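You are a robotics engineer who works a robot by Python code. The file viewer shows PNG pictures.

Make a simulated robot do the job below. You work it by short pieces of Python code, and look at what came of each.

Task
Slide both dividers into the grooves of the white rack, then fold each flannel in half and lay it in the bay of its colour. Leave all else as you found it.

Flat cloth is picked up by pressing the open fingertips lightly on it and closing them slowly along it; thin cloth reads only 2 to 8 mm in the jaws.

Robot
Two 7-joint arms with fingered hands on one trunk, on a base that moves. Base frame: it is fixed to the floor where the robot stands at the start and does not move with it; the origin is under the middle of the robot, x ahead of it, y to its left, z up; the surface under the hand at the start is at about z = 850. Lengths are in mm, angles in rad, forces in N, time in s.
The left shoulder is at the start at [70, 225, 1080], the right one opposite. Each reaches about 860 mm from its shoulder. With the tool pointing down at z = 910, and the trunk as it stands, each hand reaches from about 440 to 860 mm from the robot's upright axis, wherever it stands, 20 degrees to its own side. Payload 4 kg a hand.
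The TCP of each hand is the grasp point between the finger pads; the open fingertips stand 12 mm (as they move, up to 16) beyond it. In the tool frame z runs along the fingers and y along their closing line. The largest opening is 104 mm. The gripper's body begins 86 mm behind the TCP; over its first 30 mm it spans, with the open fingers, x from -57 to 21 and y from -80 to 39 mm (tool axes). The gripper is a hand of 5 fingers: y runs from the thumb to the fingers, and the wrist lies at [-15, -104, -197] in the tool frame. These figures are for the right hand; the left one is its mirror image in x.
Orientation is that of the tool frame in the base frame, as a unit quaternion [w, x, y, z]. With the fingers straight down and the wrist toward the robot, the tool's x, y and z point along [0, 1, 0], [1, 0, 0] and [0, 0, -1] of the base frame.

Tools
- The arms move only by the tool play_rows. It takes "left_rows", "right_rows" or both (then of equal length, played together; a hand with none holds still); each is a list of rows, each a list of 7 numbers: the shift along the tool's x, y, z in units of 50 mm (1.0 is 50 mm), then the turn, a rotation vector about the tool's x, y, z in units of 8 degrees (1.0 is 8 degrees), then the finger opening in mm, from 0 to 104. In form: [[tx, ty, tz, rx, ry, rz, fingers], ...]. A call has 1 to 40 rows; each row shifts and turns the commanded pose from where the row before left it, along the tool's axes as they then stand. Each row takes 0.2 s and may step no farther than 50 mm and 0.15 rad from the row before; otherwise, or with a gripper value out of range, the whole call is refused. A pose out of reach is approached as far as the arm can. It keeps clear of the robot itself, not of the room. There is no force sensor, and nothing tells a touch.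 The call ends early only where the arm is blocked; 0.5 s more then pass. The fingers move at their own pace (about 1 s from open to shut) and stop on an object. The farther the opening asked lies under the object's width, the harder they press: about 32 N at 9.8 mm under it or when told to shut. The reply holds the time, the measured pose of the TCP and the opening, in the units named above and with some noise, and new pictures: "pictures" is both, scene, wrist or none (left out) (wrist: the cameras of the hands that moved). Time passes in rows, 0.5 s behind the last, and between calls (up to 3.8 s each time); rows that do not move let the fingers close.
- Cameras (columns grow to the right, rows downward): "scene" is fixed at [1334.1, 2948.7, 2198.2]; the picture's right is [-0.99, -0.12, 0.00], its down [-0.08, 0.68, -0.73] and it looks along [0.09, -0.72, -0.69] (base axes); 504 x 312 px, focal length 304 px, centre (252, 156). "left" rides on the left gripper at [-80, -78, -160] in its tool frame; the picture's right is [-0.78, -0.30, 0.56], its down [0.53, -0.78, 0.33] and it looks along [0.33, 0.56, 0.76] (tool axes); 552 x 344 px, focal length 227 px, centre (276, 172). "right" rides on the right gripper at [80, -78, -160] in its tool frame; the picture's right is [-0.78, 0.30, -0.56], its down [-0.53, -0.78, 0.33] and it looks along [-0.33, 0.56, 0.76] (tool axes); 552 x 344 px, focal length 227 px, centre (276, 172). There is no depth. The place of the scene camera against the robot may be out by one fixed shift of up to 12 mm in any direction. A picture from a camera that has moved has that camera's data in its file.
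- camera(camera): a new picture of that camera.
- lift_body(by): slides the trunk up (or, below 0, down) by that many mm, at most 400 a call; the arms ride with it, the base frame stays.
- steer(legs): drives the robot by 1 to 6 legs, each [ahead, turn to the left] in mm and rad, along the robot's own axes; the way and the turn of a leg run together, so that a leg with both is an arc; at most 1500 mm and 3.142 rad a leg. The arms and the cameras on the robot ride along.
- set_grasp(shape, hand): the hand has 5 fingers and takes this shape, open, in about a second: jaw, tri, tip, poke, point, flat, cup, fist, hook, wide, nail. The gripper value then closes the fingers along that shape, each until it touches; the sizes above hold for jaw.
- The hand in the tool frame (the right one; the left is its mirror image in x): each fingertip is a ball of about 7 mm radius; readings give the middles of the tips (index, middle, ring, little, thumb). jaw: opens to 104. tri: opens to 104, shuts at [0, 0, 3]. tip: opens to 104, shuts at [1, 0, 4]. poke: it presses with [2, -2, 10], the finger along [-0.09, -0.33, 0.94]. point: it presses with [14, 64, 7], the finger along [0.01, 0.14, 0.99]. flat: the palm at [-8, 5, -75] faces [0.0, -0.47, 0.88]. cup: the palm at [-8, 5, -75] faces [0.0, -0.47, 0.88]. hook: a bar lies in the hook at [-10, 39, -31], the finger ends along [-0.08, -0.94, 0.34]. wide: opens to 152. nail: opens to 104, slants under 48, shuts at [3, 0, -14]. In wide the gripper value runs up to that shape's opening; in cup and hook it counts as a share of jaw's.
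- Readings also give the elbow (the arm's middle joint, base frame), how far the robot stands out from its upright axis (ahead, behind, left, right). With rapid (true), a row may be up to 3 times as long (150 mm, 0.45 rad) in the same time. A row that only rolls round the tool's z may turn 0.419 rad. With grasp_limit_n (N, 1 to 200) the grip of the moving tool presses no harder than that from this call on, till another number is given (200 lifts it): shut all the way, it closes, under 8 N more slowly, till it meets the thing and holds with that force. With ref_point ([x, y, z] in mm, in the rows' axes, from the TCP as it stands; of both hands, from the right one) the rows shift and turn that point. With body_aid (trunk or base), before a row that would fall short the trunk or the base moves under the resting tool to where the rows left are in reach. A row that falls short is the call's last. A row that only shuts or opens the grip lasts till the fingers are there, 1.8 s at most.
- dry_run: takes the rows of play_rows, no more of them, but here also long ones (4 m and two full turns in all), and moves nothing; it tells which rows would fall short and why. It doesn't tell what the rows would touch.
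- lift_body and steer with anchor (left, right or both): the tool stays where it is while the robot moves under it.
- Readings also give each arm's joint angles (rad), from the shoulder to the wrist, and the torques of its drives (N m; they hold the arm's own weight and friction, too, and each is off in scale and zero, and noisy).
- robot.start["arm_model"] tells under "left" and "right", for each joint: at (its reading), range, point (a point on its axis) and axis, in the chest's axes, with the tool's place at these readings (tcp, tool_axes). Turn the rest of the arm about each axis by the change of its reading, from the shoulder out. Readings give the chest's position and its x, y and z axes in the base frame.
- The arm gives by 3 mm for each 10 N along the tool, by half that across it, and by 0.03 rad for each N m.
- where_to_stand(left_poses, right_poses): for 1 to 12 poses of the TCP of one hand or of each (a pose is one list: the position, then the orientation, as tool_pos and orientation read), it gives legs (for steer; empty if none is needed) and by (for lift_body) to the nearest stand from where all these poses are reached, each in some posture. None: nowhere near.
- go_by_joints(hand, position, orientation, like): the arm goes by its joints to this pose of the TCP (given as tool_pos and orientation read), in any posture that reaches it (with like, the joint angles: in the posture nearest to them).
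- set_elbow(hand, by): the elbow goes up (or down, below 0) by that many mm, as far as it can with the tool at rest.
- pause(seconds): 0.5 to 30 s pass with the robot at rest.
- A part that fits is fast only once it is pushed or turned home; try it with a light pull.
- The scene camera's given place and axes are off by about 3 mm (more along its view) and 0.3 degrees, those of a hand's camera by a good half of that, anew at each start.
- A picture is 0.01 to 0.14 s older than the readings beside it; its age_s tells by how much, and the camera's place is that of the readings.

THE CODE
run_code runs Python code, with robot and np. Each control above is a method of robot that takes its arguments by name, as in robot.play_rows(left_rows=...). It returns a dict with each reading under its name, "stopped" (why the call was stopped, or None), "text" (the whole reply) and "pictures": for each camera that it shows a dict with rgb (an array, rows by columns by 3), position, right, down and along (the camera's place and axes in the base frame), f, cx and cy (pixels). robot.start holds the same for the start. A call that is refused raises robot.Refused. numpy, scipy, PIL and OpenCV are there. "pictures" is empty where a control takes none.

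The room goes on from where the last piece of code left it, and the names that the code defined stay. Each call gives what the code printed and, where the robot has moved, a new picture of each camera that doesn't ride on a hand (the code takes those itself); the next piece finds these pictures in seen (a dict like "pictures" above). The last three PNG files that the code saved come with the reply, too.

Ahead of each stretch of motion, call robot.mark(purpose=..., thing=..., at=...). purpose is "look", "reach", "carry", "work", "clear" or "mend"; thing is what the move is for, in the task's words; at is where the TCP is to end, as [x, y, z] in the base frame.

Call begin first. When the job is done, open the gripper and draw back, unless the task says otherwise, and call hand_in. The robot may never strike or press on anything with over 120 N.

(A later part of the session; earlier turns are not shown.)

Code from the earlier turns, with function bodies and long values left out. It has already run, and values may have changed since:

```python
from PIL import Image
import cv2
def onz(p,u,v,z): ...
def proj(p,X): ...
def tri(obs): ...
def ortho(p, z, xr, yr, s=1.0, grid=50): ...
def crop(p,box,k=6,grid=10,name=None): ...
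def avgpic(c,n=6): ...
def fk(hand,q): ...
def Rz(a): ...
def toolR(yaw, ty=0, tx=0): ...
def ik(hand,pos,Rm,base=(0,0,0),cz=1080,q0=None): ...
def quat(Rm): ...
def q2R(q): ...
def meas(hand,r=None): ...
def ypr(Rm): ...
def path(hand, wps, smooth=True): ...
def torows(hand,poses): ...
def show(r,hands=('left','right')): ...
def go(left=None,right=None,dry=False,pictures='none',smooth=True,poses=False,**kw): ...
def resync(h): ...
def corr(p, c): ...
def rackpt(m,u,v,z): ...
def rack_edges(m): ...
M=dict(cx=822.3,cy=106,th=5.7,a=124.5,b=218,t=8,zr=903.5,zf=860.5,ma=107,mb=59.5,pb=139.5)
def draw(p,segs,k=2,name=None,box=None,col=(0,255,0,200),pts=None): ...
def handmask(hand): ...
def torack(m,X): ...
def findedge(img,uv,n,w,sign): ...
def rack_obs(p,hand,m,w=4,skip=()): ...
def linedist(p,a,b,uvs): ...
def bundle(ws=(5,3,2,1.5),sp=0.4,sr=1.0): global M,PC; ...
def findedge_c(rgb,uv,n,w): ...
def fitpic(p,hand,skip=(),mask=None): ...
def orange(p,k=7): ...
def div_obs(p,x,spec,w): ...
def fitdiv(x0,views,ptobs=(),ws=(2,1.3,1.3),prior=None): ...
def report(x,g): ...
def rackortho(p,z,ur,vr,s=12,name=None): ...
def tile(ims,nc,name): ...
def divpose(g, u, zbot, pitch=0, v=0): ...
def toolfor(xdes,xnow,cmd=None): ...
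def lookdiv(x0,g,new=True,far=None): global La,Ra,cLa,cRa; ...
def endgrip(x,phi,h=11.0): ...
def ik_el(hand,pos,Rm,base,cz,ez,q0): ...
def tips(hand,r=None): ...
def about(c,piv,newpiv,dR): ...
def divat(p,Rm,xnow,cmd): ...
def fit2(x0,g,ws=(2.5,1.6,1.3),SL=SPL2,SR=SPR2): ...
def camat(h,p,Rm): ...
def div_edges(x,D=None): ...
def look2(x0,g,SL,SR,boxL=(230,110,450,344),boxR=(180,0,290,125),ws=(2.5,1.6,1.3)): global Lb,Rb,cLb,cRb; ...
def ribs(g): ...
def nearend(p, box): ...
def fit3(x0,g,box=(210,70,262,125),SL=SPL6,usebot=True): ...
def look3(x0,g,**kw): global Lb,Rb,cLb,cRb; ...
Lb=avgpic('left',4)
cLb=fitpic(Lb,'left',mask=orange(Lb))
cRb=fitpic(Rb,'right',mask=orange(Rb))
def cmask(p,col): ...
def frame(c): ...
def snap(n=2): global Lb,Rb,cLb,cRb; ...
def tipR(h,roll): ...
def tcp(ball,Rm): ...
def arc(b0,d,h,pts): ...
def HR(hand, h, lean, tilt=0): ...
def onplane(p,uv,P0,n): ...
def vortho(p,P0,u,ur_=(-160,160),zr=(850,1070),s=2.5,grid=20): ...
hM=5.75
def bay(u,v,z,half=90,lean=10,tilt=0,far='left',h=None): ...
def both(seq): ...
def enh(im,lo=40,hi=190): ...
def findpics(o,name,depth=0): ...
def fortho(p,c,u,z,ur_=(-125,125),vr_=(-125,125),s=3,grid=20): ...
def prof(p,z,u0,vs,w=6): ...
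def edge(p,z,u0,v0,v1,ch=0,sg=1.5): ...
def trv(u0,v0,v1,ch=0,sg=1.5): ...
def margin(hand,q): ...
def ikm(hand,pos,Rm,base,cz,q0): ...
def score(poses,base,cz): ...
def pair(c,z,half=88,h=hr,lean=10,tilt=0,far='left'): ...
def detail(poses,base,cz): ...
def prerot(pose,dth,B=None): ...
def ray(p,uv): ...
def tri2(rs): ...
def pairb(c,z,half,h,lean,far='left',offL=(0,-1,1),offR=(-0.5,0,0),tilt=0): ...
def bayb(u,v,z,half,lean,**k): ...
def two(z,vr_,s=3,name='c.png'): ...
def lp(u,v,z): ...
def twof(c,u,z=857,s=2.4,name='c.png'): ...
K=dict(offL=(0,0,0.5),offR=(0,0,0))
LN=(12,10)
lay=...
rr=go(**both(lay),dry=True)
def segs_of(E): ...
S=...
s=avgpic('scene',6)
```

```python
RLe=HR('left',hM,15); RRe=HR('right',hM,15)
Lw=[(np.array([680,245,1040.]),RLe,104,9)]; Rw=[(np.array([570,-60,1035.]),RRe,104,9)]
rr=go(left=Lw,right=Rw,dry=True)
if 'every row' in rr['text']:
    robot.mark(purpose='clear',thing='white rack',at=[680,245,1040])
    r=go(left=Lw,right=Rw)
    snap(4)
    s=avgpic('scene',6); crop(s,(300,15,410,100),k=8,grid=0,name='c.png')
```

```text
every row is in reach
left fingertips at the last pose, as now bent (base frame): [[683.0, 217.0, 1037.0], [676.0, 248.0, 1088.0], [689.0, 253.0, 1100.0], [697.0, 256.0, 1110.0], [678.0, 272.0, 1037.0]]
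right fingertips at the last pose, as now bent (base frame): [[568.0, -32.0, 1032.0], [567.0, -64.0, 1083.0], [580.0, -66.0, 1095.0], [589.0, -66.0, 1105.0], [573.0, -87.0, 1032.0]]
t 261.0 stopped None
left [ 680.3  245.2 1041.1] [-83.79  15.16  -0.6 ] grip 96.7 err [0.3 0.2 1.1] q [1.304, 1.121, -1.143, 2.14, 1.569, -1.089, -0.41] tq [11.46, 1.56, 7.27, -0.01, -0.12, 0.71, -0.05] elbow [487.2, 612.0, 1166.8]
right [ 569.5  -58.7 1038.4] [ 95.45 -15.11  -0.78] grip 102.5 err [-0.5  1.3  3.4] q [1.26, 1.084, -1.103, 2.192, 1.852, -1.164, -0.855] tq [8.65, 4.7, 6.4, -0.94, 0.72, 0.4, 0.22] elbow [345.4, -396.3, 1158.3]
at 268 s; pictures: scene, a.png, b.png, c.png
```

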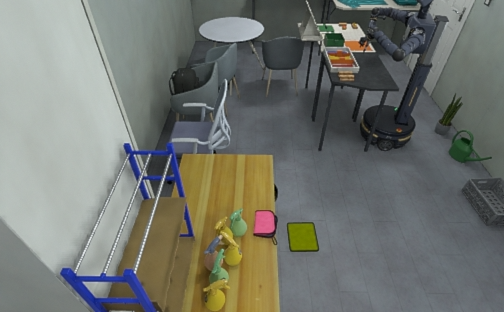

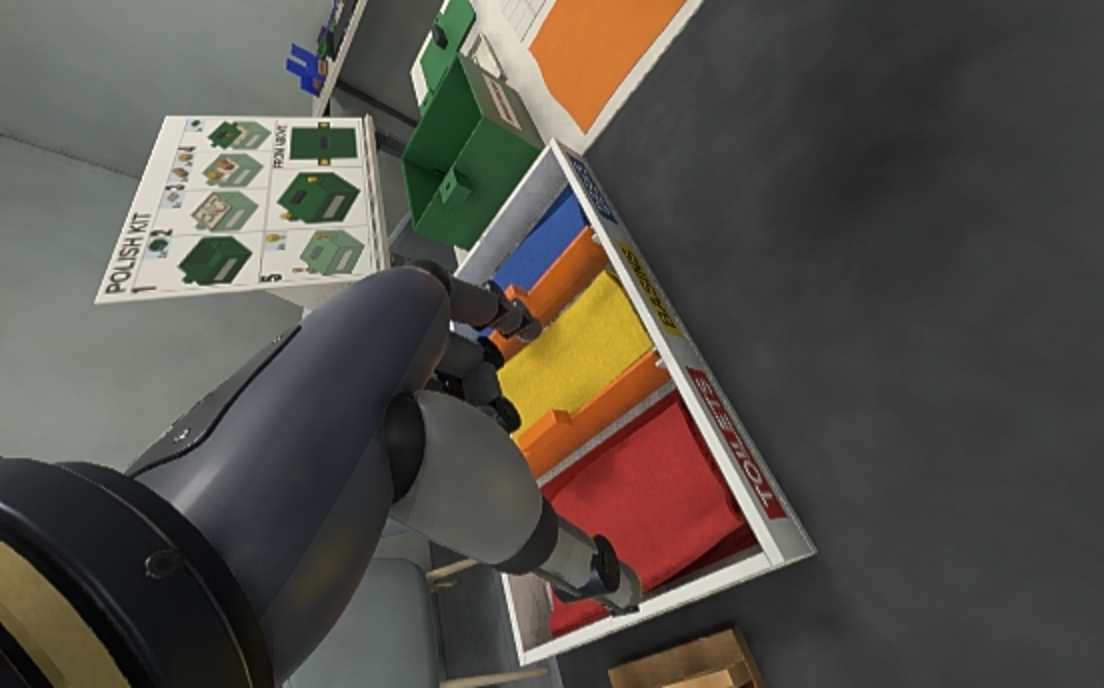

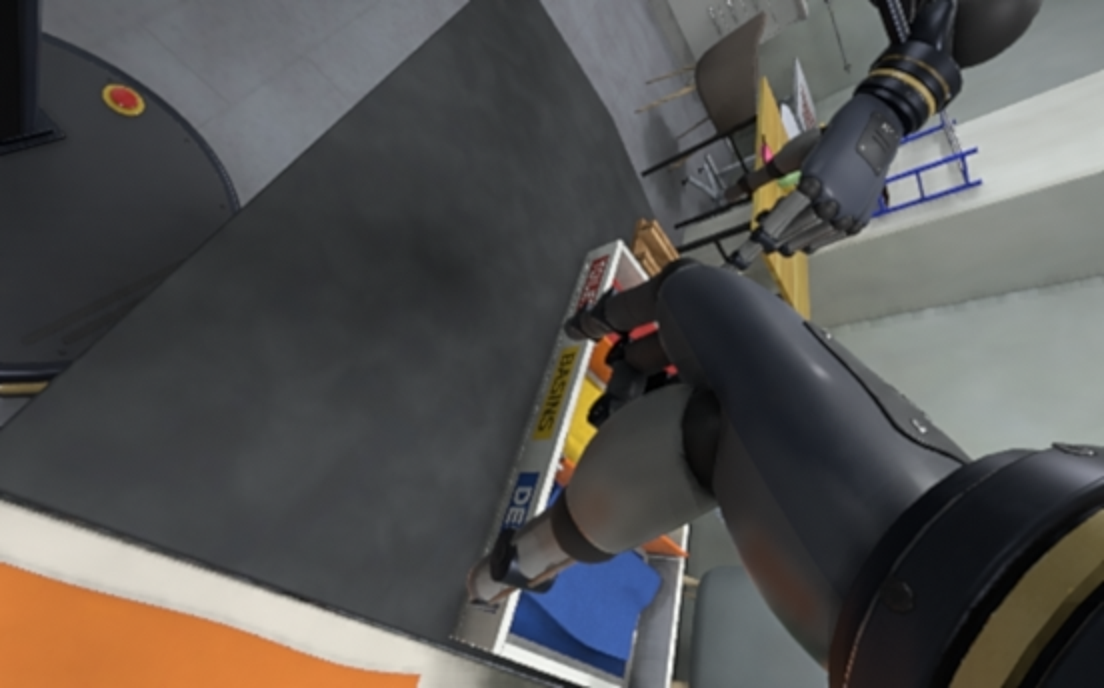

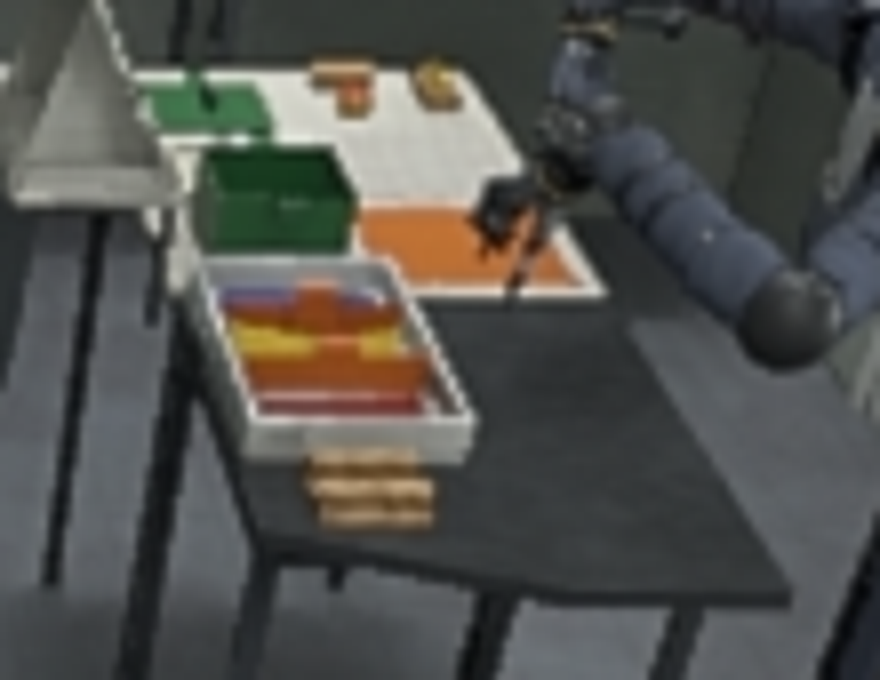

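```python
s0=robot.start['pictures']['scene']
a=crop(s0,(280,0,440,150),k=4,grid=0); b=crop(s,(280,0,440,150),k=4,grid=0)
im=Image.new('RGB',(a.width*2+10,a.height)); im.paste(a,(0,0)); im.paste(b,(a.width+10,0)); im.save('a.png')
A=cv2.GaussianBlur(s0['rgb'].astype(np.float32),(0,0),.8); B=cv2.GaussianBlur(s['rgb'].astype(np.float32),(0,0),.8)
B*=np.median(A.reshape(-1,3),0)/np.median(B.reshape(-1,3),0)
Image.fromarray(np.clip(np.abs(A-B).max(2)*4,0,255).astype(np.uint8)).resize((1008,624)).save('b.png')
crop(Lb,(240,90,420,344),k=4,grid=0,name='c.png')
```

```text
at 268 s; pictures: a.png, b.png, c.png
```

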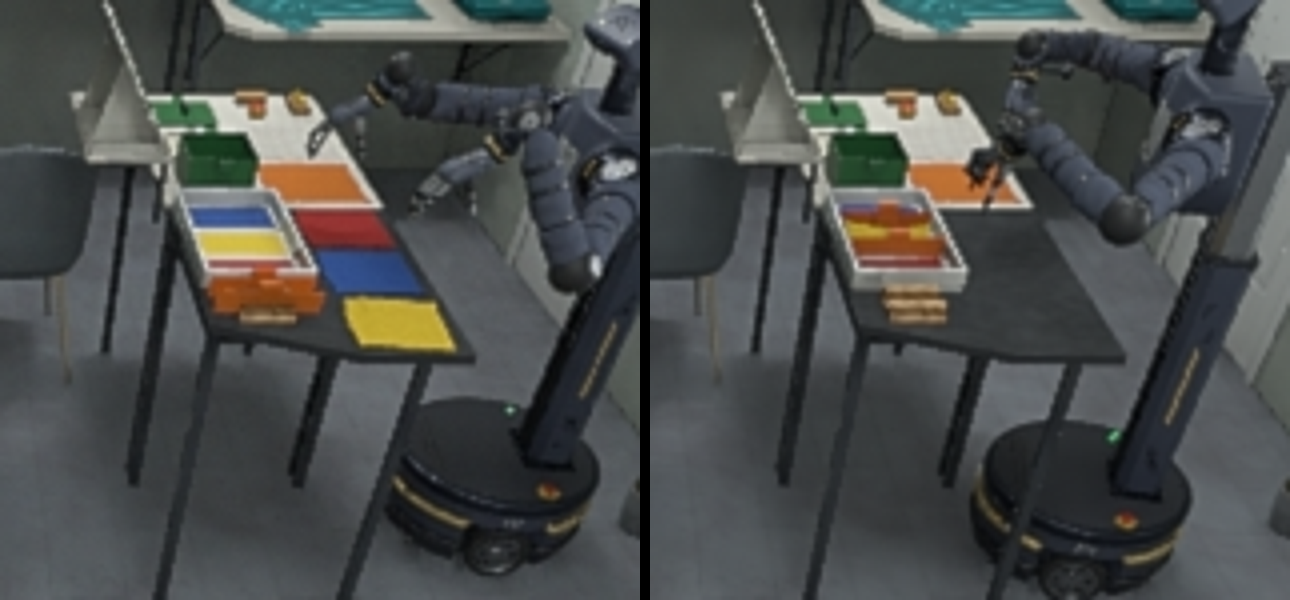

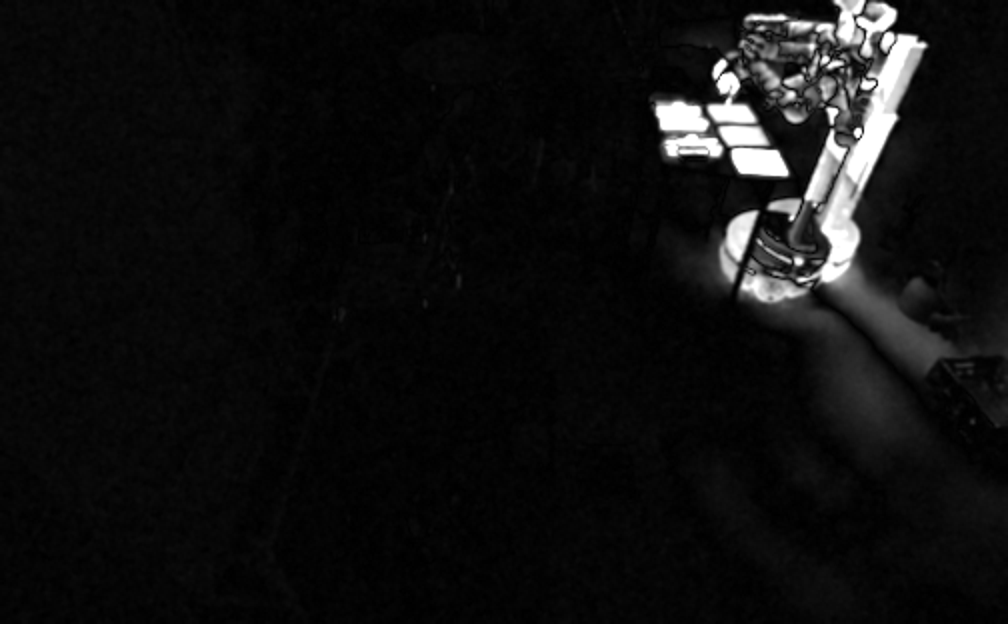

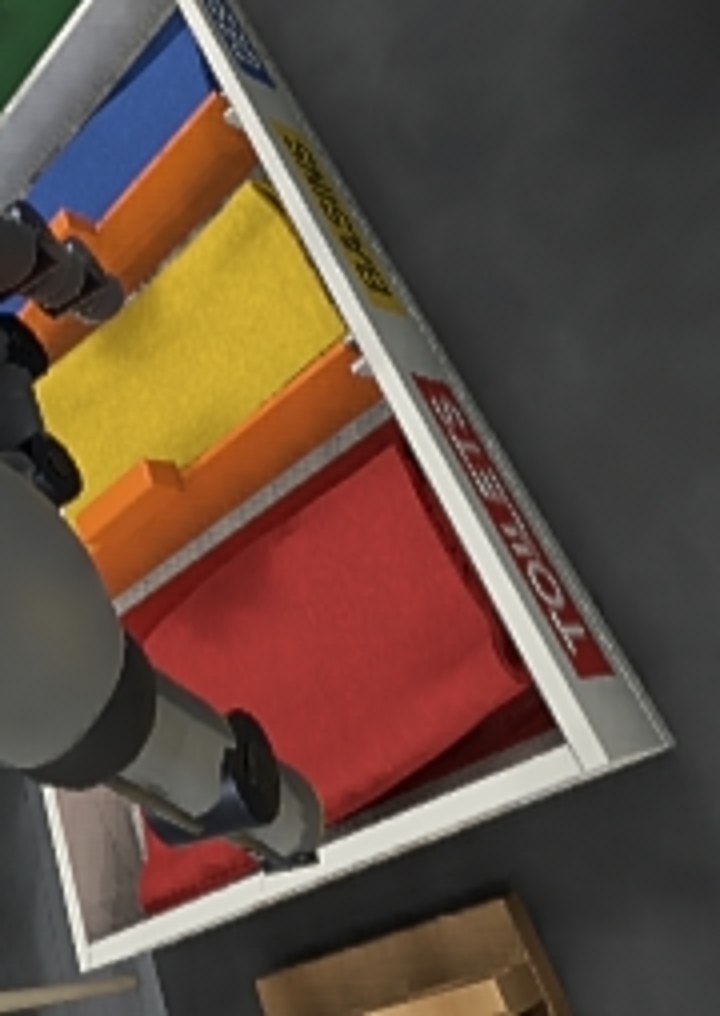

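Request:
hand_in()

```text
Handed in.
```

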